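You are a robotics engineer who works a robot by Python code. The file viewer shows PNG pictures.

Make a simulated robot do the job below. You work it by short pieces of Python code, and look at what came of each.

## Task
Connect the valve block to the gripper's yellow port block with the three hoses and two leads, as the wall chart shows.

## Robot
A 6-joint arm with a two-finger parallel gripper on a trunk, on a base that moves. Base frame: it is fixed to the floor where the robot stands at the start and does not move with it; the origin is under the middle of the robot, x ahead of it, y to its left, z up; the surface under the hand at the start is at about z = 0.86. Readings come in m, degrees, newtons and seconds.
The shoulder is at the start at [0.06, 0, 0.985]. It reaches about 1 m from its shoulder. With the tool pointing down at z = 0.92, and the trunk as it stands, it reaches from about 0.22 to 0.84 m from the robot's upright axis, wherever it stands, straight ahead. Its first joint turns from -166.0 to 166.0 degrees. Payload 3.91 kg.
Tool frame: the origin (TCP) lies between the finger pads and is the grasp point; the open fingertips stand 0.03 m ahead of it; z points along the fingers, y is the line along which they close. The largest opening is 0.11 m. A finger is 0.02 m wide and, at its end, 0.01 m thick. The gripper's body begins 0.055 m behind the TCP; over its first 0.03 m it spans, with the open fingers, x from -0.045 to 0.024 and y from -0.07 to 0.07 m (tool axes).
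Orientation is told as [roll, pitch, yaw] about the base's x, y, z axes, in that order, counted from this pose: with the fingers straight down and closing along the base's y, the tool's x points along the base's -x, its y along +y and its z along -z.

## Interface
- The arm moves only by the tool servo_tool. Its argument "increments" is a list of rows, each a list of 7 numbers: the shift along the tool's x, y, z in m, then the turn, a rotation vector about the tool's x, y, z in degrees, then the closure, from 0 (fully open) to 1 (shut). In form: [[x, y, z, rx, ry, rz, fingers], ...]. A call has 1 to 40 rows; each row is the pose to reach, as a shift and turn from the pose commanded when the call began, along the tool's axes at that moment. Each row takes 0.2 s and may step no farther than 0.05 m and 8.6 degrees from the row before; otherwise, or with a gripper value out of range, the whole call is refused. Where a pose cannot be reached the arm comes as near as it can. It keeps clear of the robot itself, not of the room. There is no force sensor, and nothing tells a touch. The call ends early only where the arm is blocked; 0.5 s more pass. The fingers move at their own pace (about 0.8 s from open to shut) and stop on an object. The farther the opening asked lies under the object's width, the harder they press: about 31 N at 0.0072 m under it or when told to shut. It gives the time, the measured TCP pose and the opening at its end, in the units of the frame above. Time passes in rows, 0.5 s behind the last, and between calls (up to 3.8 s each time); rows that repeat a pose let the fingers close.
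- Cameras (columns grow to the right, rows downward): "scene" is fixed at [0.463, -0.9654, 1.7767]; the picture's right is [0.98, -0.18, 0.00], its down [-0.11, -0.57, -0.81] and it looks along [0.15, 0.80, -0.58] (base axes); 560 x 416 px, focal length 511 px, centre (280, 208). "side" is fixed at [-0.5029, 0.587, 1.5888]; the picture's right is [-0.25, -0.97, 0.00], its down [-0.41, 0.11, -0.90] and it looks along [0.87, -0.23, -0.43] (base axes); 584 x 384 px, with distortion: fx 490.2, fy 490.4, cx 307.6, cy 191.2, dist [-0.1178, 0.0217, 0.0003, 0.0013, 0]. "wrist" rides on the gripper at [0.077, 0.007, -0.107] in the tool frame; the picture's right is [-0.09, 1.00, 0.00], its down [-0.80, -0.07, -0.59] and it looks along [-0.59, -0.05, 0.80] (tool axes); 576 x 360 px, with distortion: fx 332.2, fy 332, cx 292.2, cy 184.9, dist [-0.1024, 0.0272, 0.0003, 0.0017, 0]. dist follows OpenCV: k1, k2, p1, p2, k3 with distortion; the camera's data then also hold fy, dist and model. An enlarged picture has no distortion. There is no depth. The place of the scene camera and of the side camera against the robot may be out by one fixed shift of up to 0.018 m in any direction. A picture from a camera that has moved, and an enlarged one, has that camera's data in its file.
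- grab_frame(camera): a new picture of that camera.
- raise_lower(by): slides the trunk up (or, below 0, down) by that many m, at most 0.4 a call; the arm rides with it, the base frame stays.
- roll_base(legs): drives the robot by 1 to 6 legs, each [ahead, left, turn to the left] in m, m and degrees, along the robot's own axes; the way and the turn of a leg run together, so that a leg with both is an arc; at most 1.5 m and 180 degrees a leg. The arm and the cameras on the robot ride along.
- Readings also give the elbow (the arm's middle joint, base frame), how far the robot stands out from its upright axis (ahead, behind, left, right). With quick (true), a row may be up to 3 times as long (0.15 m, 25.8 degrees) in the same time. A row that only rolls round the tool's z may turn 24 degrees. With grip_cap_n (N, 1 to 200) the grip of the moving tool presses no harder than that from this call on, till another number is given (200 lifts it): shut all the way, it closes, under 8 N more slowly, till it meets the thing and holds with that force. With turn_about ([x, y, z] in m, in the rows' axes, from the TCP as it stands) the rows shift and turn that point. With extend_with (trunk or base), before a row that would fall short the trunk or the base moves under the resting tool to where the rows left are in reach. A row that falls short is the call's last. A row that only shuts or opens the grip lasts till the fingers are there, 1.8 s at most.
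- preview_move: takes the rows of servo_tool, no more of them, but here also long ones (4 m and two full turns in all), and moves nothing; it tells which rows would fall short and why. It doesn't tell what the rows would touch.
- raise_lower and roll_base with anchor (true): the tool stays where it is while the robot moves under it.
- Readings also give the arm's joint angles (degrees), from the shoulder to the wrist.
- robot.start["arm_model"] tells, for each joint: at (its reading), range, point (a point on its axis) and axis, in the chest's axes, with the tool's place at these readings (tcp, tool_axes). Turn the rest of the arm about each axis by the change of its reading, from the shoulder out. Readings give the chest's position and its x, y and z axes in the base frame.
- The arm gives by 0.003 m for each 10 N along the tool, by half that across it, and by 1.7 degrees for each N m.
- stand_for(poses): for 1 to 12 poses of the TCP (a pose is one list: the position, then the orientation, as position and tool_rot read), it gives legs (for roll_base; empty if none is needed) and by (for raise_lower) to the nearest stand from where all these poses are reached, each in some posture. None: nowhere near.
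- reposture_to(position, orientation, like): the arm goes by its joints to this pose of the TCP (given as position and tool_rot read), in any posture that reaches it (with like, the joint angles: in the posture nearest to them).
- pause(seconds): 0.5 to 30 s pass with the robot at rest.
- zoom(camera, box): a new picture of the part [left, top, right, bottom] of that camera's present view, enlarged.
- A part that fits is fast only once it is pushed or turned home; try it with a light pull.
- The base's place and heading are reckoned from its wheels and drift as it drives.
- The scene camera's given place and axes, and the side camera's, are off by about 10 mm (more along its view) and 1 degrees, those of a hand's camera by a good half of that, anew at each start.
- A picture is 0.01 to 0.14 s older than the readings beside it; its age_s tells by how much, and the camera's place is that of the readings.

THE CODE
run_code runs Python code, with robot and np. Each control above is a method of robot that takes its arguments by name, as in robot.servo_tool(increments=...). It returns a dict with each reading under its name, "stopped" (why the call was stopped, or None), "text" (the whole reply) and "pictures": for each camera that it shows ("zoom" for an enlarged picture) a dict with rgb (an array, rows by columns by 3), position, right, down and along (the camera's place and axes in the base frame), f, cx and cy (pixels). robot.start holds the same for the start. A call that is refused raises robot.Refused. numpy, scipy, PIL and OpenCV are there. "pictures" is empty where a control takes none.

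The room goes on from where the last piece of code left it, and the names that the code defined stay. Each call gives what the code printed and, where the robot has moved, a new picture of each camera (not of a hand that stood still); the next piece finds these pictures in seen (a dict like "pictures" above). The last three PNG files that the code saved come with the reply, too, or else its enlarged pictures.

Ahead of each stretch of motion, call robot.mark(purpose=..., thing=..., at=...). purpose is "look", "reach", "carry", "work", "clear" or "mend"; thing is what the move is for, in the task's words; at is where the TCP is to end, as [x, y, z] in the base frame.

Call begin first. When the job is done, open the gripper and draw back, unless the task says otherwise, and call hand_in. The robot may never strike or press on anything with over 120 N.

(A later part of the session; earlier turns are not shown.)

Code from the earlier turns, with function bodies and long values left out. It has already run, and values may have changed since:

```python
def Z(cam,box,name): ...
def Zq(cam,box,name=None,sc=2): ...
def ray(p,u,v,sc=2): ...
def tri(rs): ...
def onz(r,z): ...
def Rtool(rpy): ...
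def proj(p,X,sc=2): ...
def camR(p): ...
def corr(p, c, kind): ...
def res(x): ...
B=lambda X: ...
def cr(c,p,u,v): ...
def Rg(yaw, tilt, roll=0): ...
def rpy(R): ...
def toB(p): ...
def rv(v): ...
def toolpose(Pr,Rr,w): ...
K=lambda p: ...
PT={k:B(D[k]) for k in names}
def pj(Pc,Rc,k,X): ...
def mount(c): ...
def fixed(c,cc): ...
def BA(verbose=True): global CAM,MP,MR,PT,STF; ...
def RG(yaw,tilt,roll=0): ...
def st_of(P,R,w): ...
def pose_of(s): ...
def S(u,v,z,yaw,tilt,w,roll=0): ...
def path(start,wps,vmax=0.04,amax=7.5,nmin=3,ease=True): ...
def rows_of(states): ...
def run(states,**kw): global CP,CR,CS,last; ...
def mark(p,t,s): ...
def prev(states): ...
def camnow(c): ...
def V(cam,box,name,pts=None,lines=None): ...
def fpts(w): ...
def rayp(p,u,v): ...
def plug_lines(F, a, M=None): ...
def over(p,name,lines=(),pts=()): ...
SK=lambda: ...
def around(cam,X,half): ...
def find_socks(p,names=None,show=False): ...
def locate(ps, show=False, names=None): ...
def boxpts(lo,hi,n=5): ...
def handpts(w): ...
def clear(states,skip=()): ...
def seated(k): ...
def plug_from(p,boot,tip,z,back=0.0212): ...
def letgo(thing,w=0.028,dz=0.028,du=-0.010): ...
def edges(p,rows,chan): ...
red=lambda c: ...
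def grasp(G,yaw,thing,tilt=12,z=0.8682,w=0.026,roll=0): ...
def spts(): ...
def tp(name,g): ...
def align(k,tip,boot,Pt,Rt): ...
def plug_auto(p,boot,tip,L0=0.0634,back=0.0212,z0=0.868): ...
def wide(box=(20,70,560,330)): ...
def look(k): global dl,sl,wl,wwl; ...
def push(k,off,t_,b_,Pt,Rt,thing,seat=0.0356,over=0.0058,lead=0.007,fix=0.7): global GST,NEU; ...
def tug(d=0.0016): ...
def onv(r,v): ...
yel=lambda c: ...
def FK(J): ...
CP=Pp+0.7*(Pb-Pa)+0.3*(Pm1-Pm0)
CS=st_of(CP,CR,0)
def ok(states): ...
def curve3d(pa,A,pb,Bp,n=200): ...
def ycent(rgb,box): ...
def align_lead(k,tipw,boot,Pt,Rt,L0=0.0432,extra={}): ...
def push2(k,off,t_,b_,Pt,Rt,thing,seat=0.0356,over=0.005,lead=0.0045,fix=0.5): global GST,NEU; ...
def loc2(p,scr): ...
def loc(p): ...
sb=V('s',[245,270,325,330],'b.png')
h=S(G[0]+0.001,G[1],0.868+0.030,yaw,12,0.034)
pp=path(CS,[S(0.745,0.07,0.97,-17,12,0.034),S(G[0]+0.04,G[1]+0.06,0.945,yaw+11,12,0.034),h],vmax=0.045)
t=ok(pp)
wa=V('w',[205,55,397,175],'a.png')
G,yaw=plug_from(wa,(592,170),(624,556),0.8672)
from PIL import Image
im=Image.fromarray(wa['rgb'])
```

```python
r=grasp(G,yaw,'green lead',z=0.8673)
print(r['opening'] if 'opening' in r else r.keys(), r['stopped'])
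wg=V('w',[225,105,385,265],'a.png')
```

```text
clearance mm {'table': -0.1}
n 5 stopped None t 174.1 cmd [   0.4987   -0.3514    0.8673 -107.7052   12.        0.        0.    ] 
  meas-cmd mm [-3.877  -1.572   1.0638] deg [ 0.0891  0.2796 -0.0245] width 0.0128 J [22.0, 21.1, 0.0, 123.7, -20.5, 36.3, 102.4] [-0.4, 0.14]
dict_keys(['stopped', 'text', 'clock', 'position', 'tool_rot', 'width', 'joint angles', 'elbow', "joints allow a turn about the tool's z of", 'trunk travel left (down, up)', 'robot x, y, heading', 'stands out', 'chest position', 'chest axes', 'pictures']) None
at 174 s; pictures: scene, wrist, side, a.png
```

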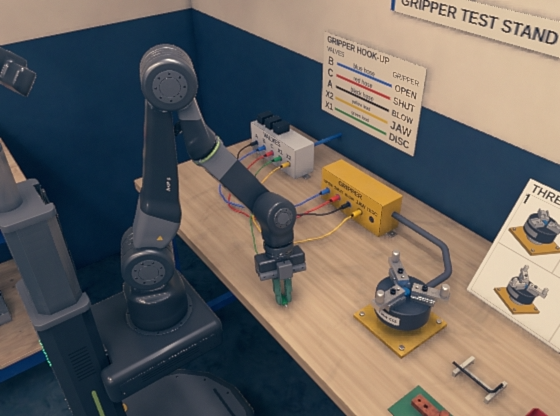

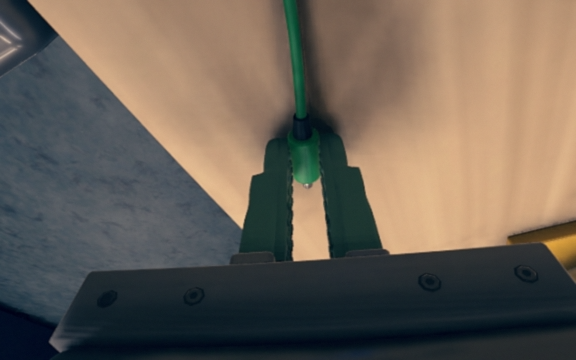

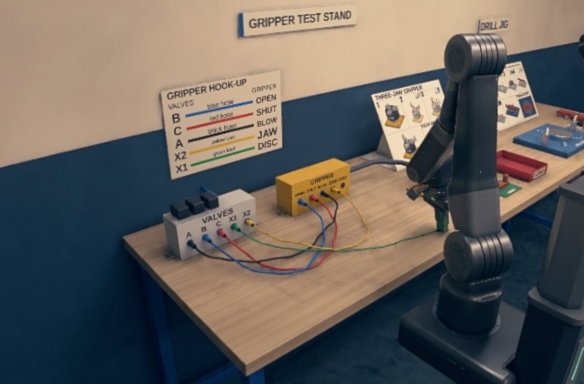

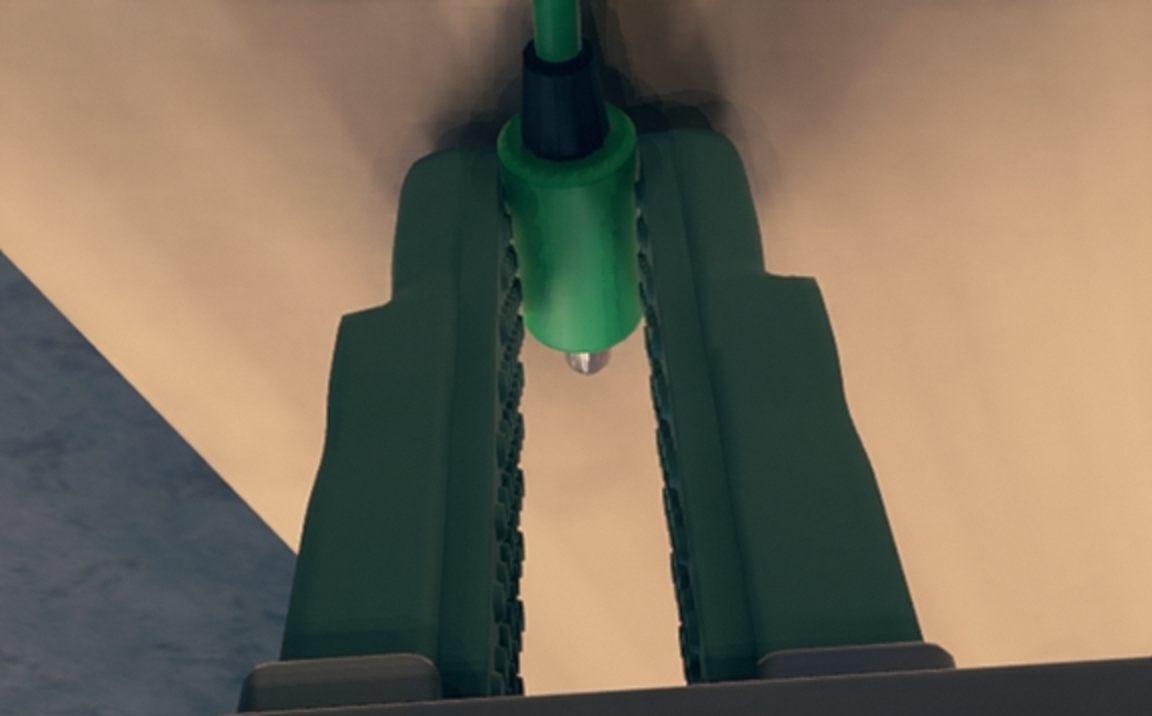

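```python
pre=S(0.8495-0.0235-0.008, PT['DISC'][1]+0.000, 0.9055, 0.2,12,0)
wps=[S(0.512,-0.352,0.90,-102,12,0),S(0.59,-0.335,0.945,-72,12,0),S(0.69,-0.305,0.952,-36,12,0),S(0.785,-0.285,0.922,-4,12,0),pre]
pp=path(CS,wps,vmax=0.035)
clear(pp); t=ok(pp); print(len(pp),t[:300])
assert t.startswith('every row')
mark('carry','green lead',pre)
r=run(pp)
look('DISC')
```

```text
clearance mm {'table': 5.0, 'yellow': 21.3, 'plugJAW': 20.2}
18 every row is in reach
n 18 stopped None t 178.7 cmd [ 0.818  -0.2833  0.9055  0.2    12.      0.      0.    ] 
  meas-cmd mm [-2.7433 -0.1648  1.3638] deg [-0.2934 -0.0003 -0.3298] width 0.0128 J [8.6, 38.9, 0.0, 79.7, 1.9, 49.5, -9.5] [-0.4, 0.14]
b.png DISC [686.1 357.4]
c.png DISC [473.1 324.1]
at 179 s; pictures: scene, wrist, side, a.png, b.png, c.png
```

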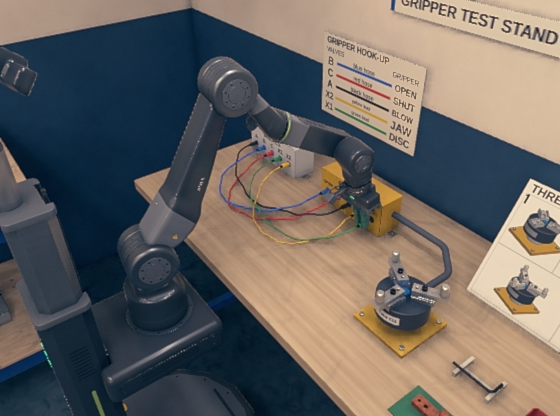

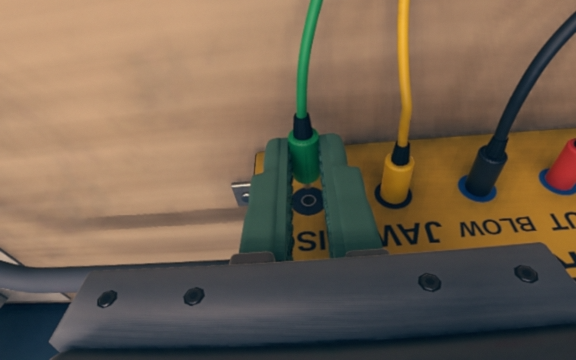

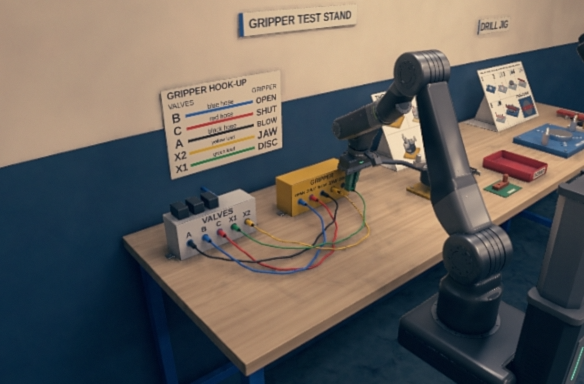

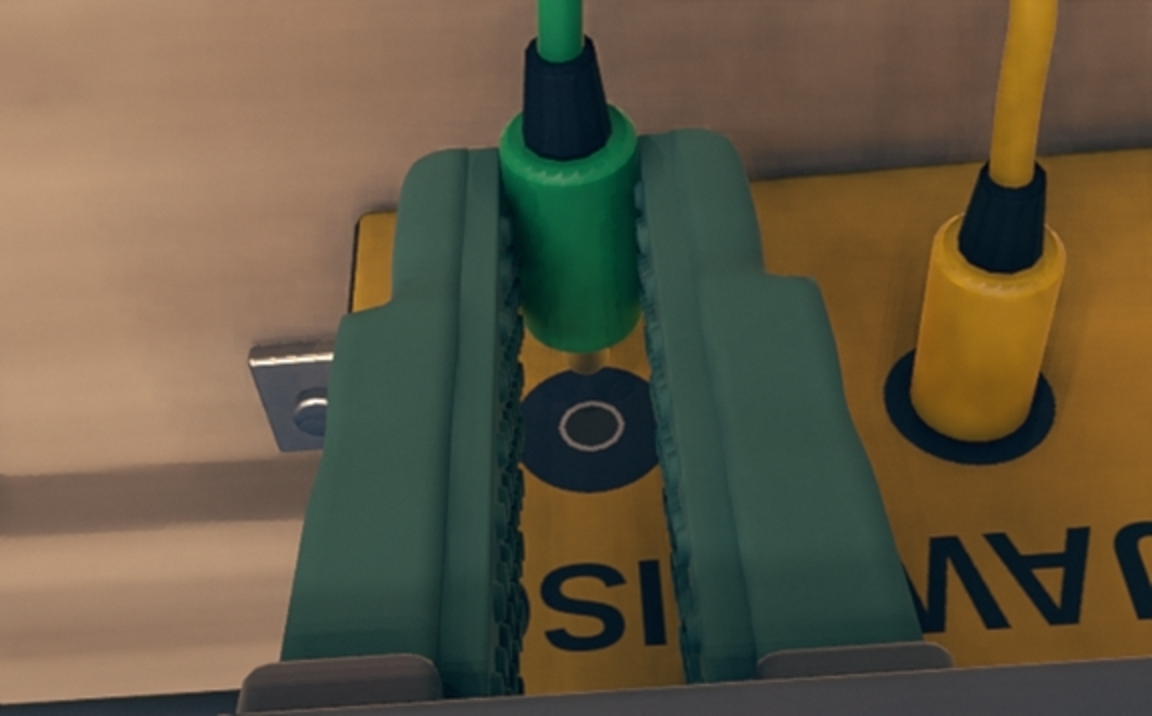

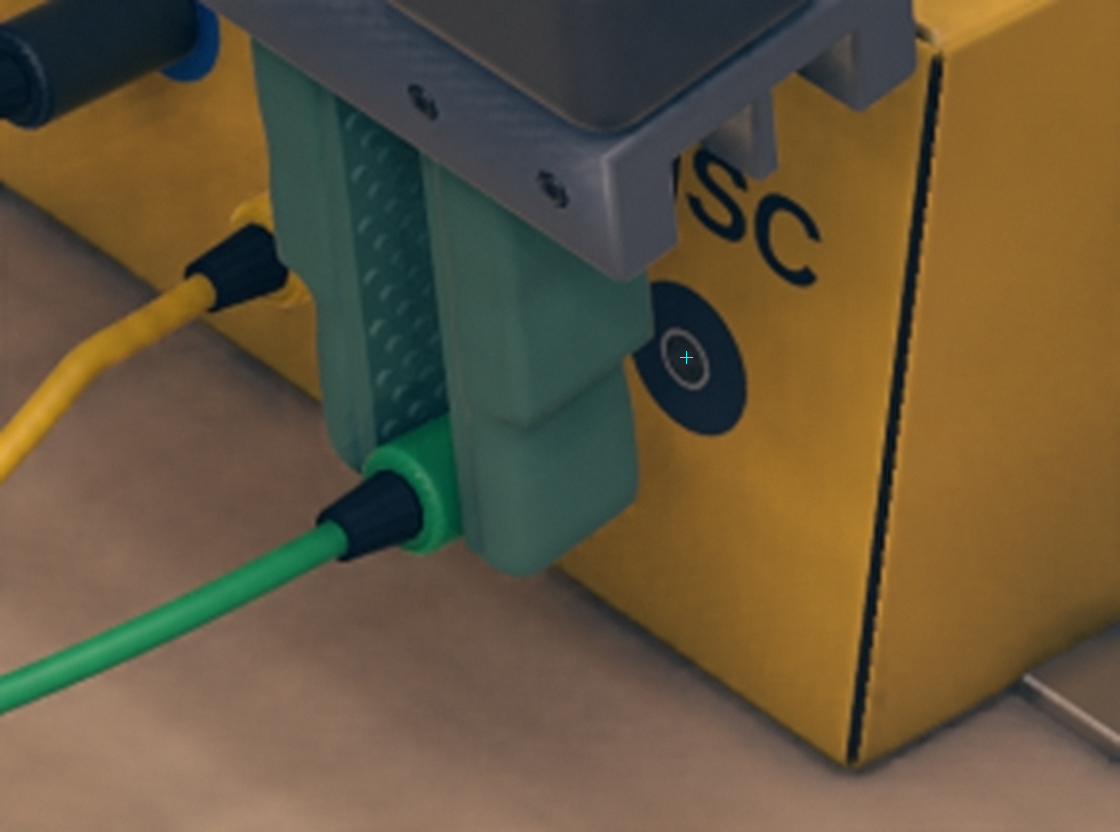

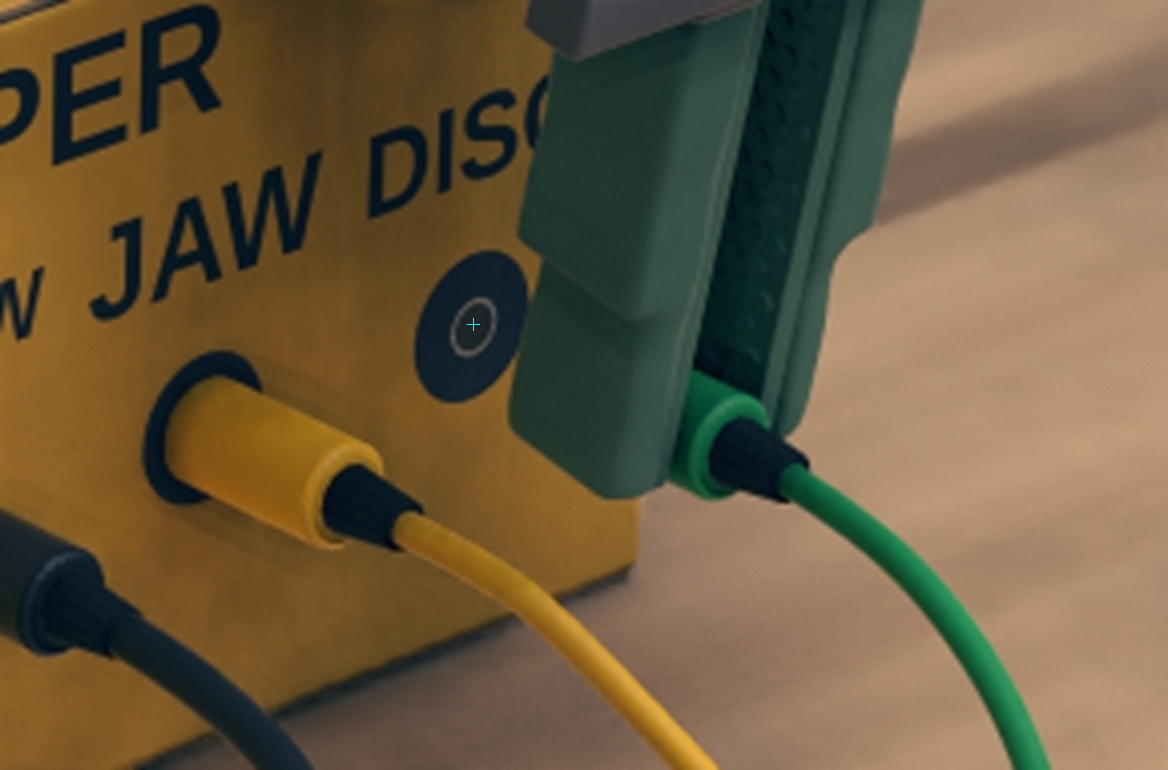

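```python
Pt,Rt=loc2(wl,[(sl,('s',-2),(552,189)),(sl,('s',-1),(422,102))])
off,t_,b_=align_lead('DISC',(587,360),{'w':(560,50),'s':(332,540),'d':(794,481)},Pt,Rt,L0=0.0428)
```

```text
['DISC'] G true [ 0.8151 -0.2831  0.9084] rot [-0.0133  0.0048 -0.0287] res [-0.  -0.   0.2  0.  -0.2 -0. ]
res [ 0.5 -1.1  1.9 -1.  -0.3 -1.6 -0.1 -1.6  1.3  2.4] tip [ 0.8362 -0.2831  0.9062] boot [ 0.793 -0.283  0.905] len 0.0432
socket-tip mm [13.2336 -0.2161 -0.397 ] yaw -0.13 pitch up 1.62 tip-G [21.0811 -0.0052 -2.1806] boot-G [-22.101    0.0909  -3.4042]
at 179 s; pictures: none, as the robot has not moved
```

```python
push2('DISC',off,t_,b_,Pt,Rt,'green lead',lead=0.0045)
sl2=V('s',around('s',PT['DISC']-[0.02,0,0],24),'b.png')
dl2=V('d',around('d',PT['DISC']-[0.02,0,0],22),'c.png')
```

```text
neutral 0.8388 expected G at stop 0.836
n 5 stopped None t 180.0 cmd [ 0.8438 -0.2836  0.9054  0.3637 11.1885  0.      0.    ] 
  meas-cmd mm [-6.3199 -1.2444  1.1887] deg [ 0.2911  0.69   -0.0747] width 0.0128 J [8.4, 41.9, 0.0, 74.1, 2.3, 53.7, -9.9] [-0.4, 0.14]
at 180 s; pictures: scene, wrist, side, a.png, b.png, c.png
```

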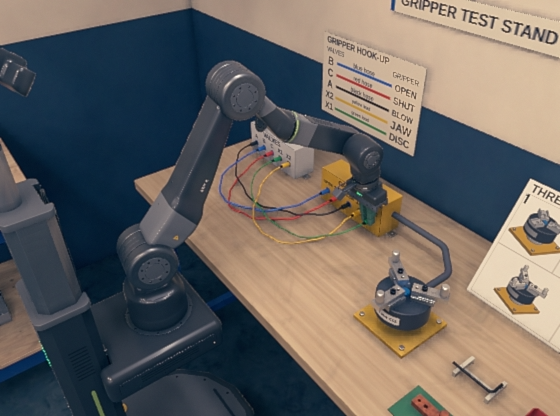

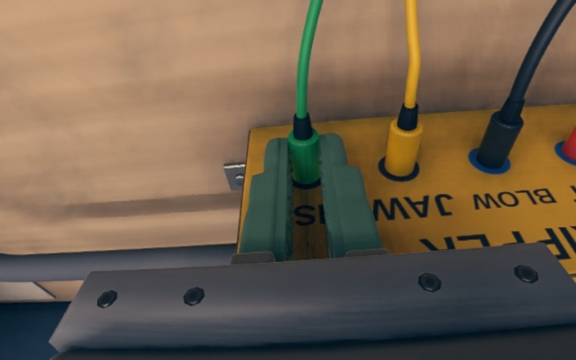

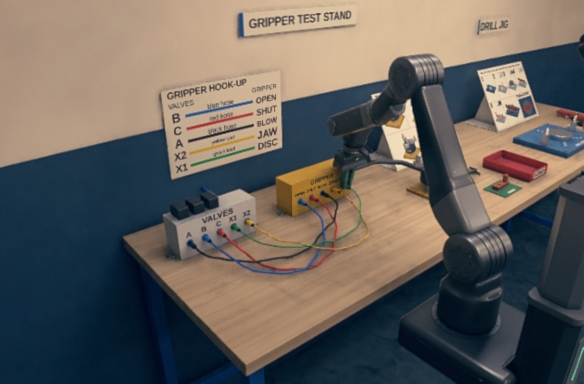

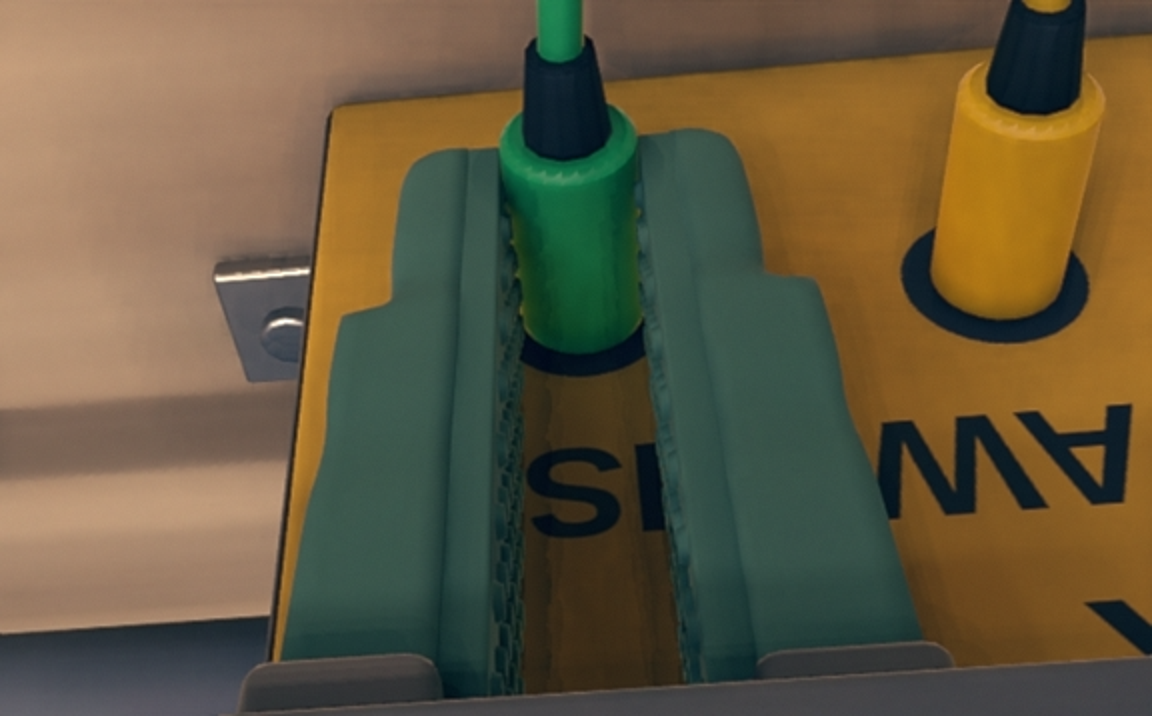

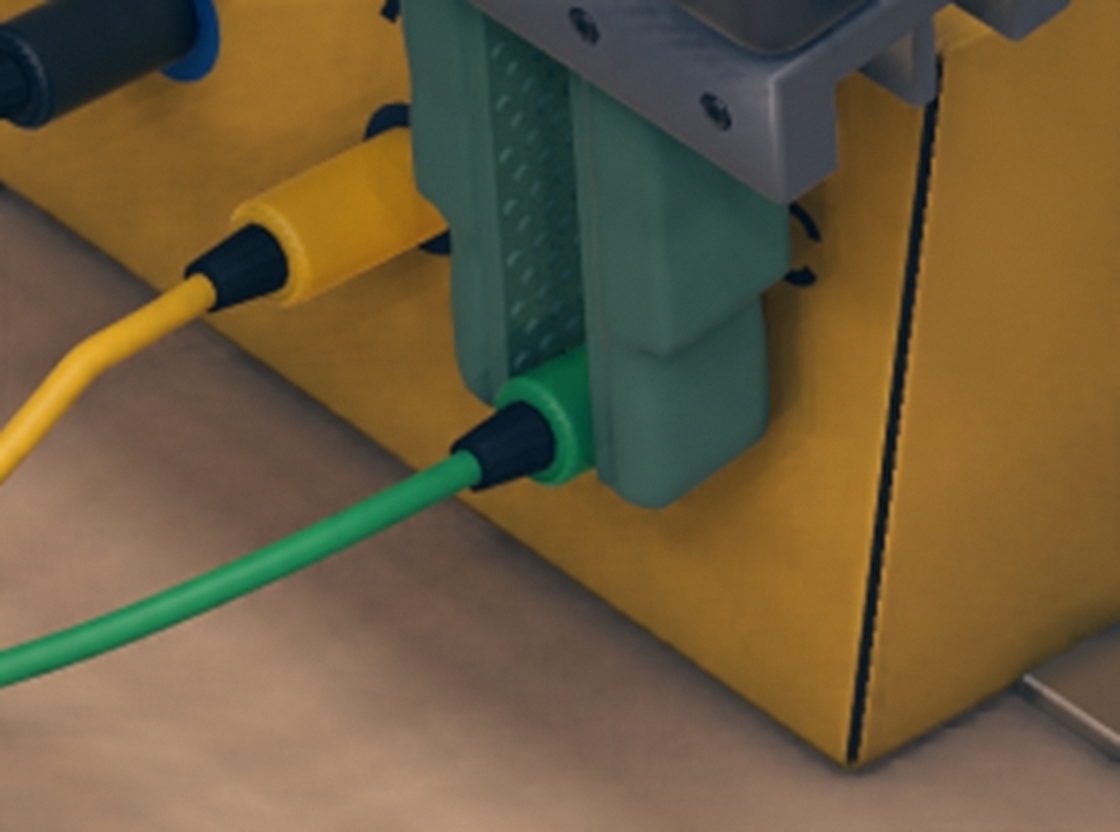

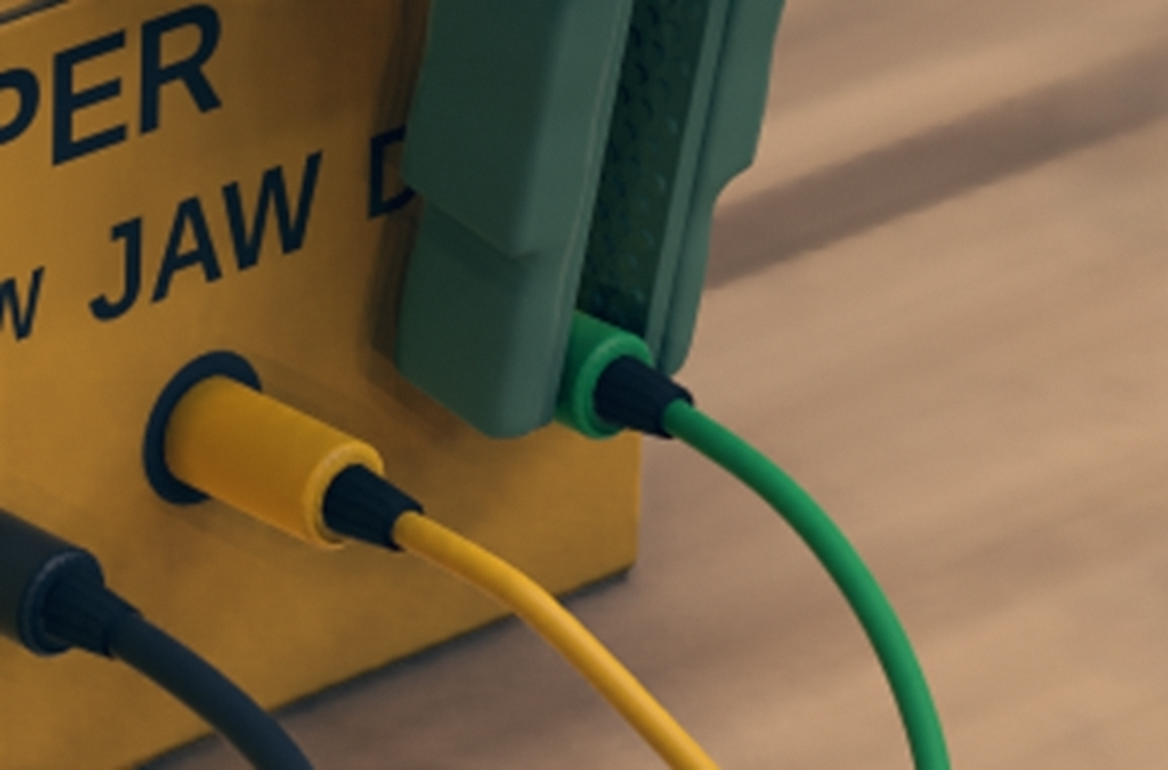

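```python
tug(0.0012)
```

```text
n 2 stopped None t 180.6 cmd [ 0.8376 -0.2836  0.9054  0.3637 11.1885  0.      0.    ] 
  meas-cmd mm [-0.3435 -1.2464  0.9887] deg [ 0.3915  0.1905 -0.0541] width 0.0128 J [8.6, 41.5, 0.0, 74.8, 2.5, 52.9, -10.2] [-0.4, 0.14]
at 181 s; pictures: scene, wrist, side, a.png
```

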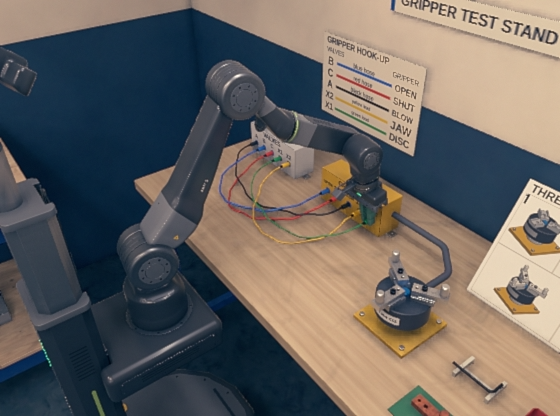

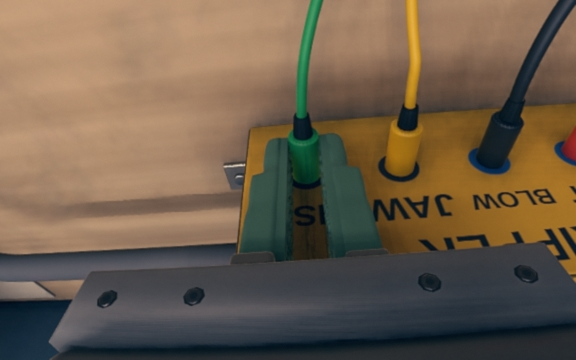

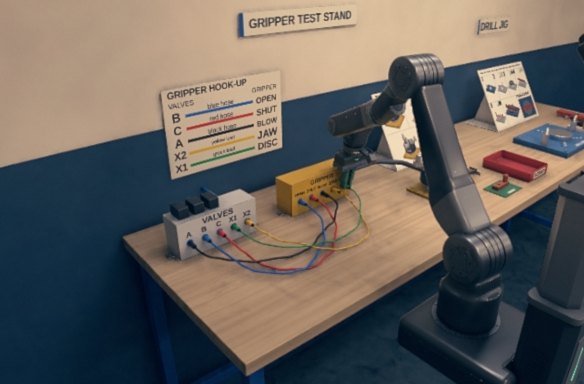

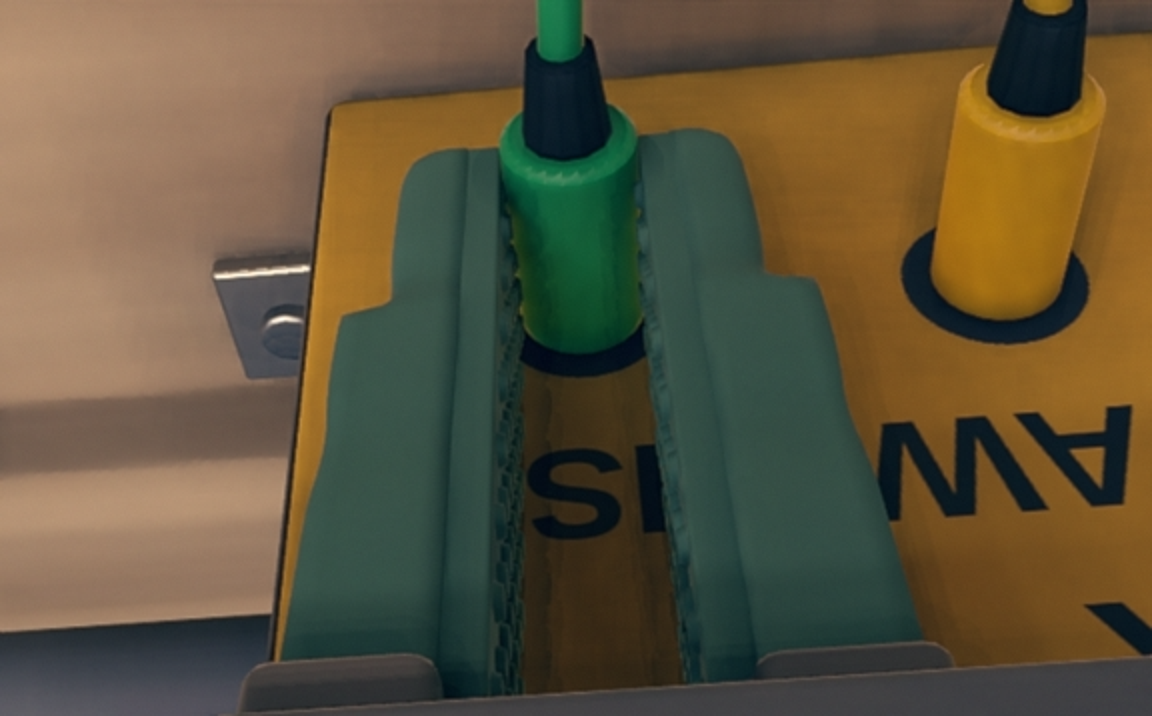

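```python
rel=CS.copy(); rel[6]=0.027
up=rel.copy(); up[0]-=0.010; up[2]+=0.028
mid=(rel+up)/2
end=S(0.70,-0.29,1.06,0,12,0.11)
cs0=CS.copy()
pp=[rel,mid]+path(mid,[up,S(0.80,-0.285,0.975,0.3,11.5,0.05),end],vmax=0.035)
print(np.array(pp).round(3))
clear(pp); t=ok(pp); print(t[:200]); assert t.startswith('every row')
mark('clear','green lead',end)
r=run(pp)
Xg=(PT['DISC']+PT['OPEN'])/2-[0.02,0,0]
Xv=(PT['A']+PT['X2'])/2-[0.02,0,0]
p1=V('s',around('s',Xg,45),'a.png')
p2=V('s',around('s',Xv,40),'b.png')
p3=V('d',[150,60,390,290],'c.png')
```

```text
[[ 0.838 -0.284  0.905  0.364 11.188  0.     0.027]
 [ 0.833 -0.284  0.919  0.364 11.188  0.     0.027]
 [ 0.828 -0.284  0.934  0.364 11.188  0.     0.027]
 [ 0.812 -0.284  0.96   0.333 11.359  0.     0.039]
 [ 0.793 -0.285  0.983  0.282 11.554  0.     0.055]
 [ 0.772 -0.286  1.005  0.225 11.697  0.     0.069]
 [ 0.75  -0.288  1.026  0.159 11.822  0.     0.083]
 [ 0.726 -0.289  1.044  0.083 11.925  0.     0.097]
 [ 0.708 -0.29   1.055  0.026 11.981  0.     0.106]
 [ 0.7   -0.29   1.06   0.    12.     0.     0.11 ]]
clearance mm {'yellow': 1.6, 'plugJAW': 13.8}
every row is in reach
n 10 stopped None t 183.4 cmd [ 0.7  -0.29  1.06  0.   12.    0.    0.11] 
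  meas-cmd mm [-1.8143 -0.2723 -0.2362] deg [ 0.0977 -0.1001 -0.0465] width 0.1099 J [12.2, 15.9, 0.0, 86.0, 2.8, 66.3, -12.9] [-0.4, 0.14]
at 183 s; pictures: scene, wrist, side, a.png, b.png, c.png
```

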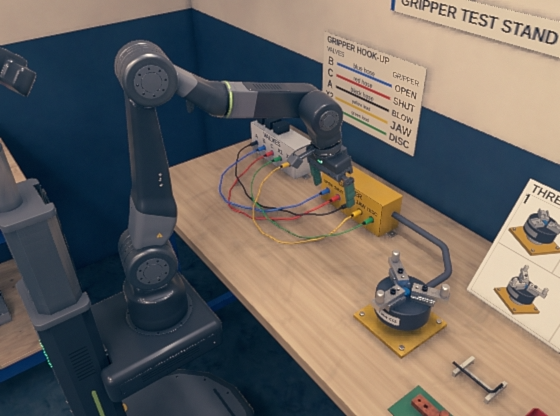

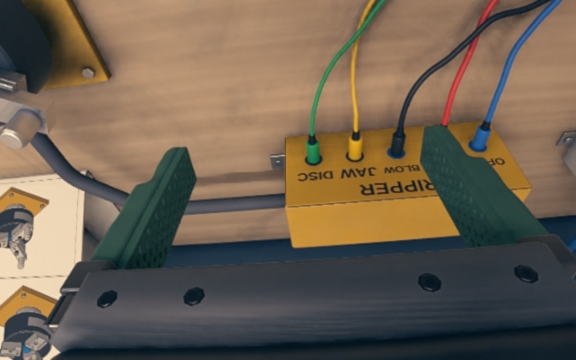

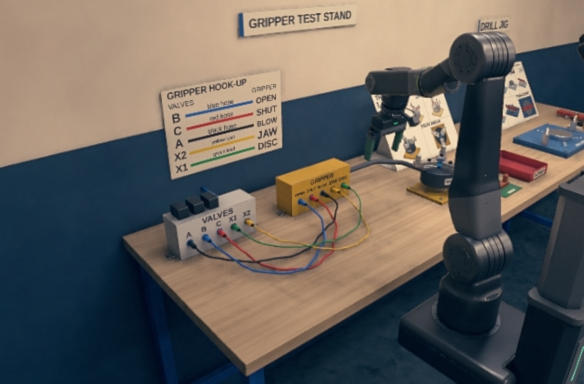

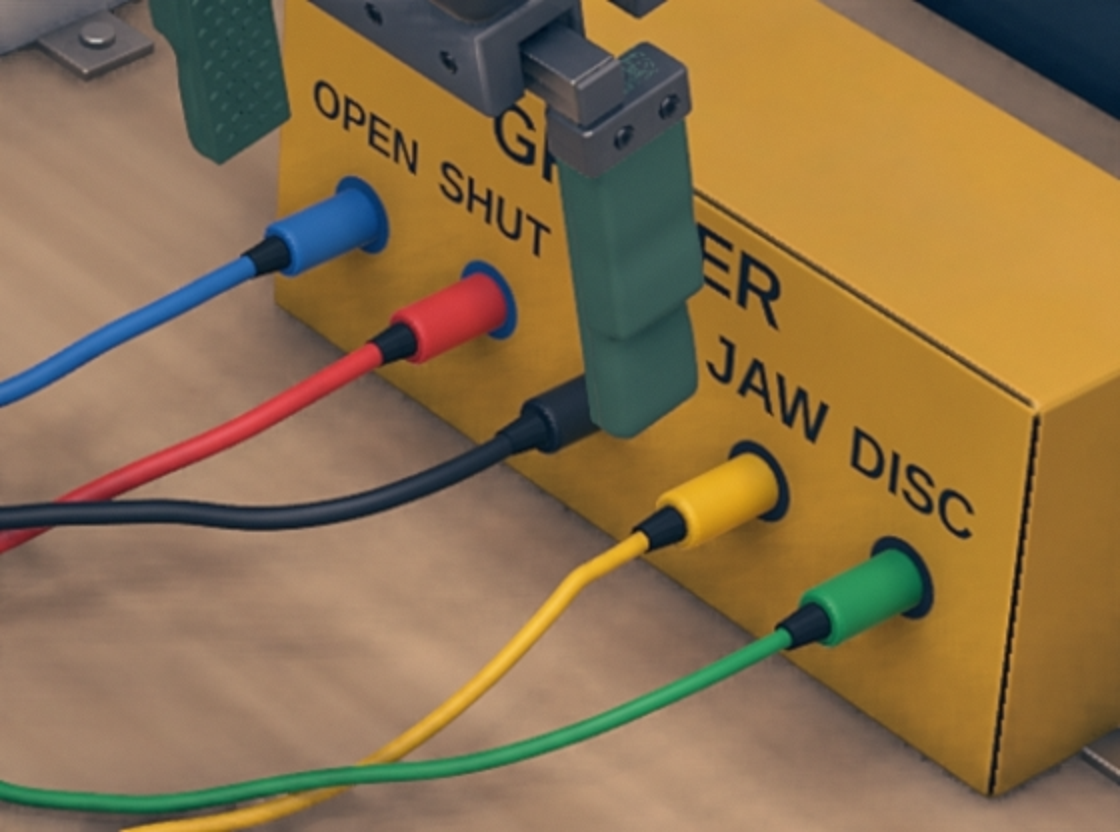

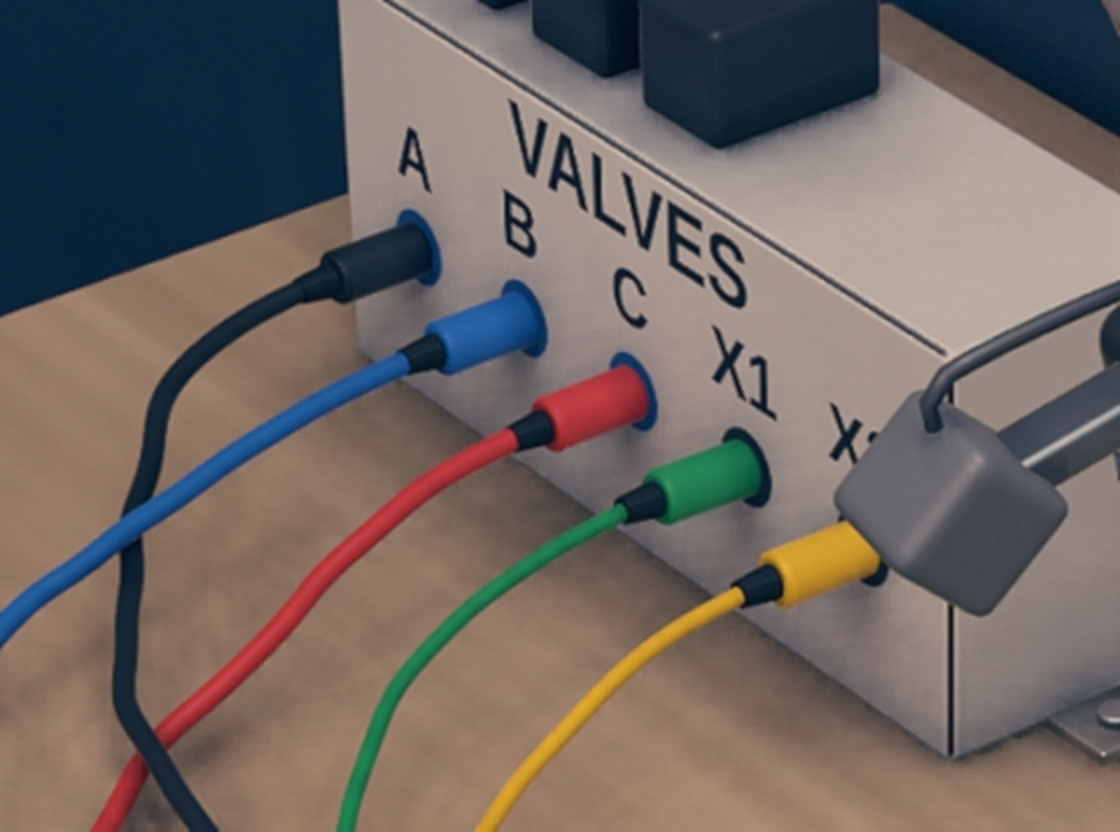

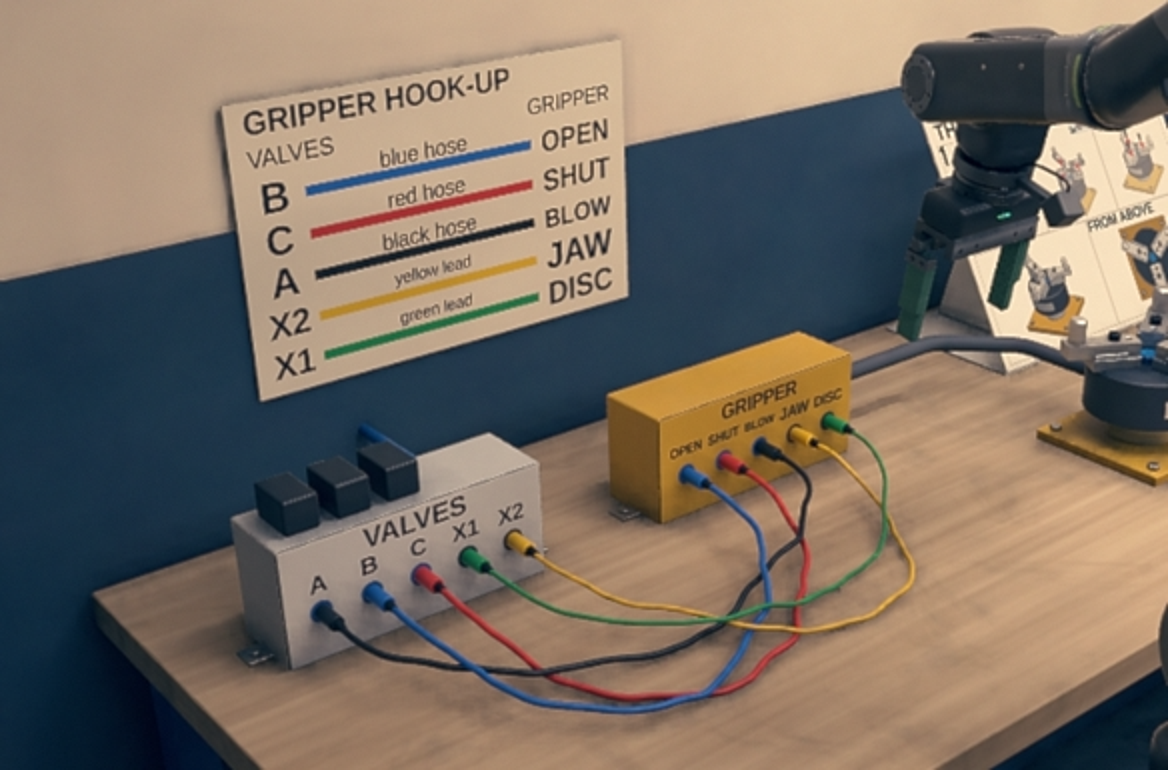

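```python
p1=V('d',around('d',Xg,28),'a.png')
p2=V('d',around('d',Xv,32),'b.png')
p3=V('w',[280,100,520,200],'c.png')
```

```text
at 183 s; pictures: a.png, b.png, c.png
```

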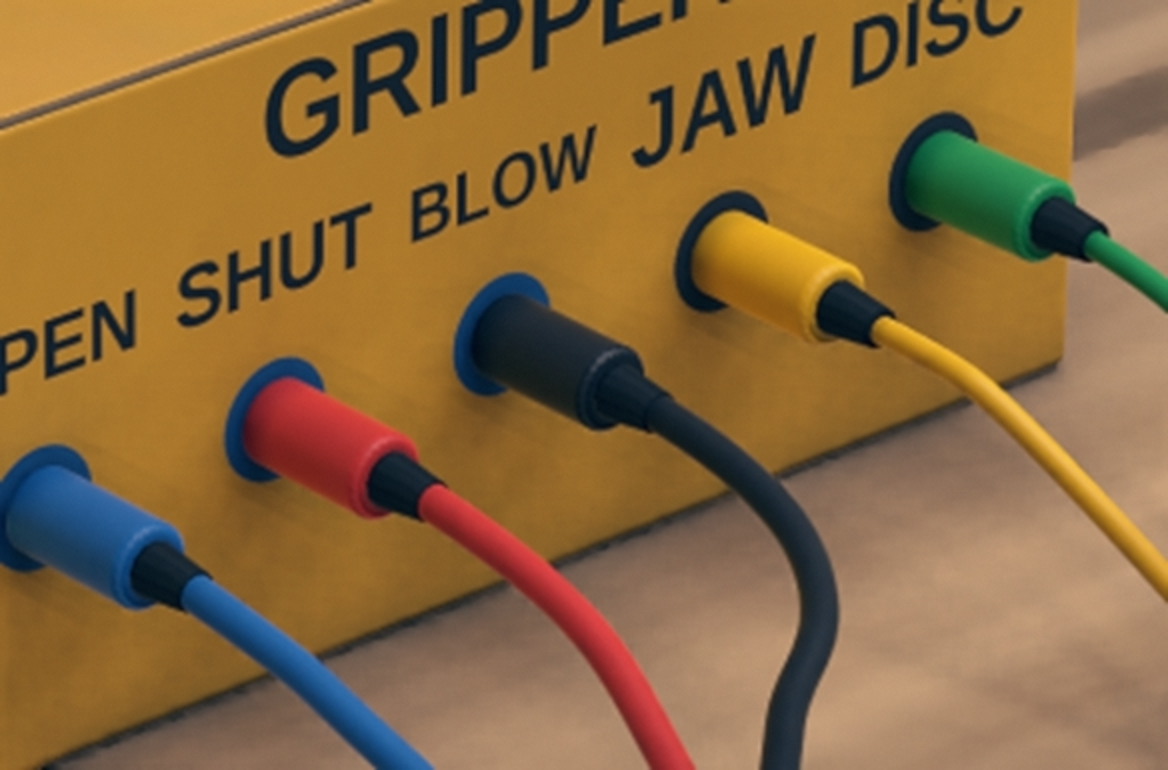

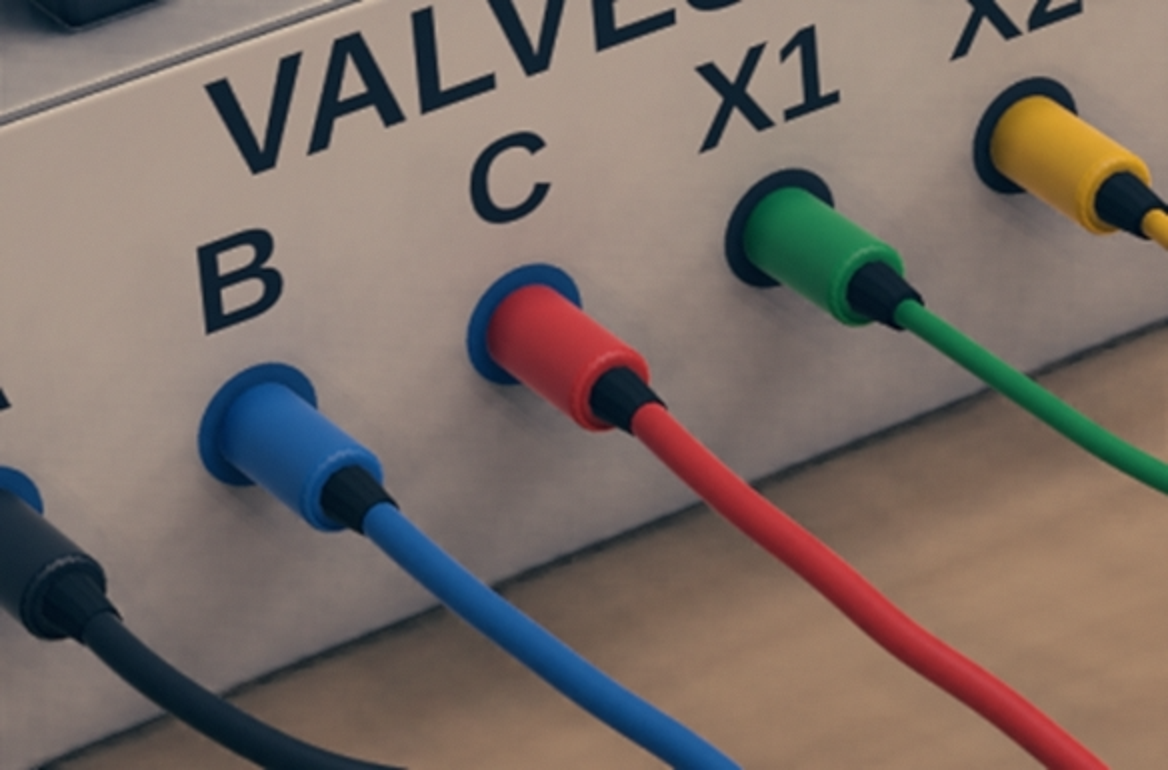

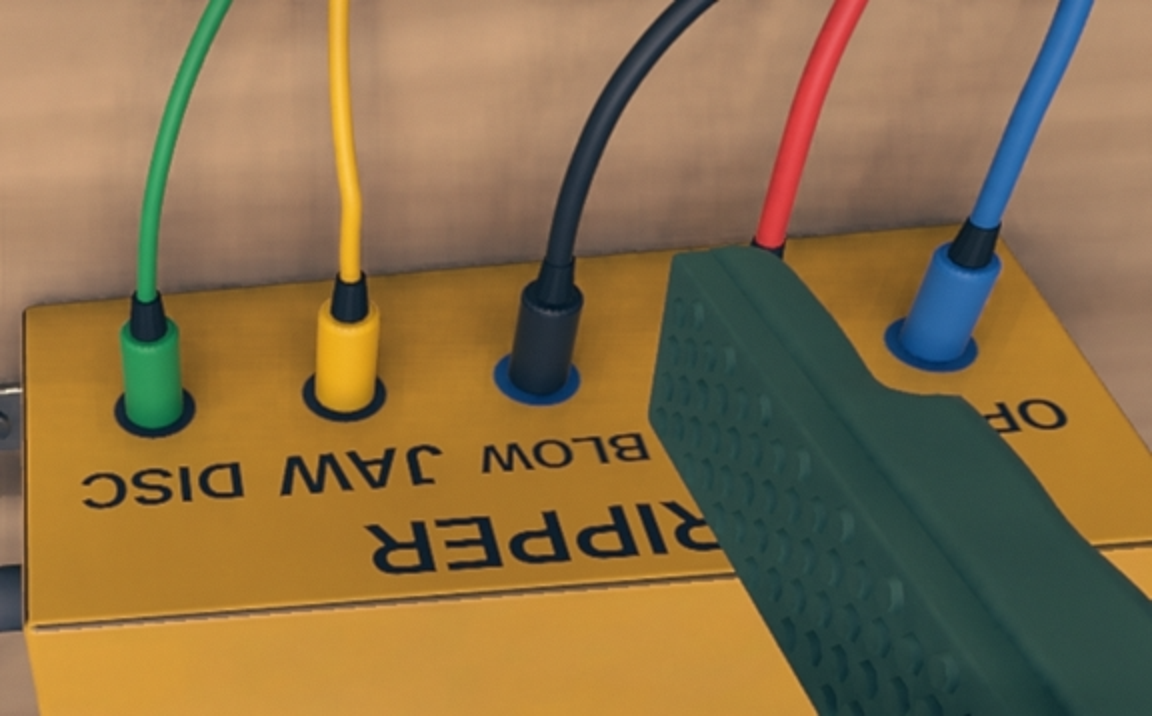

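Request:
hand_in()

```text
Handed in.
```

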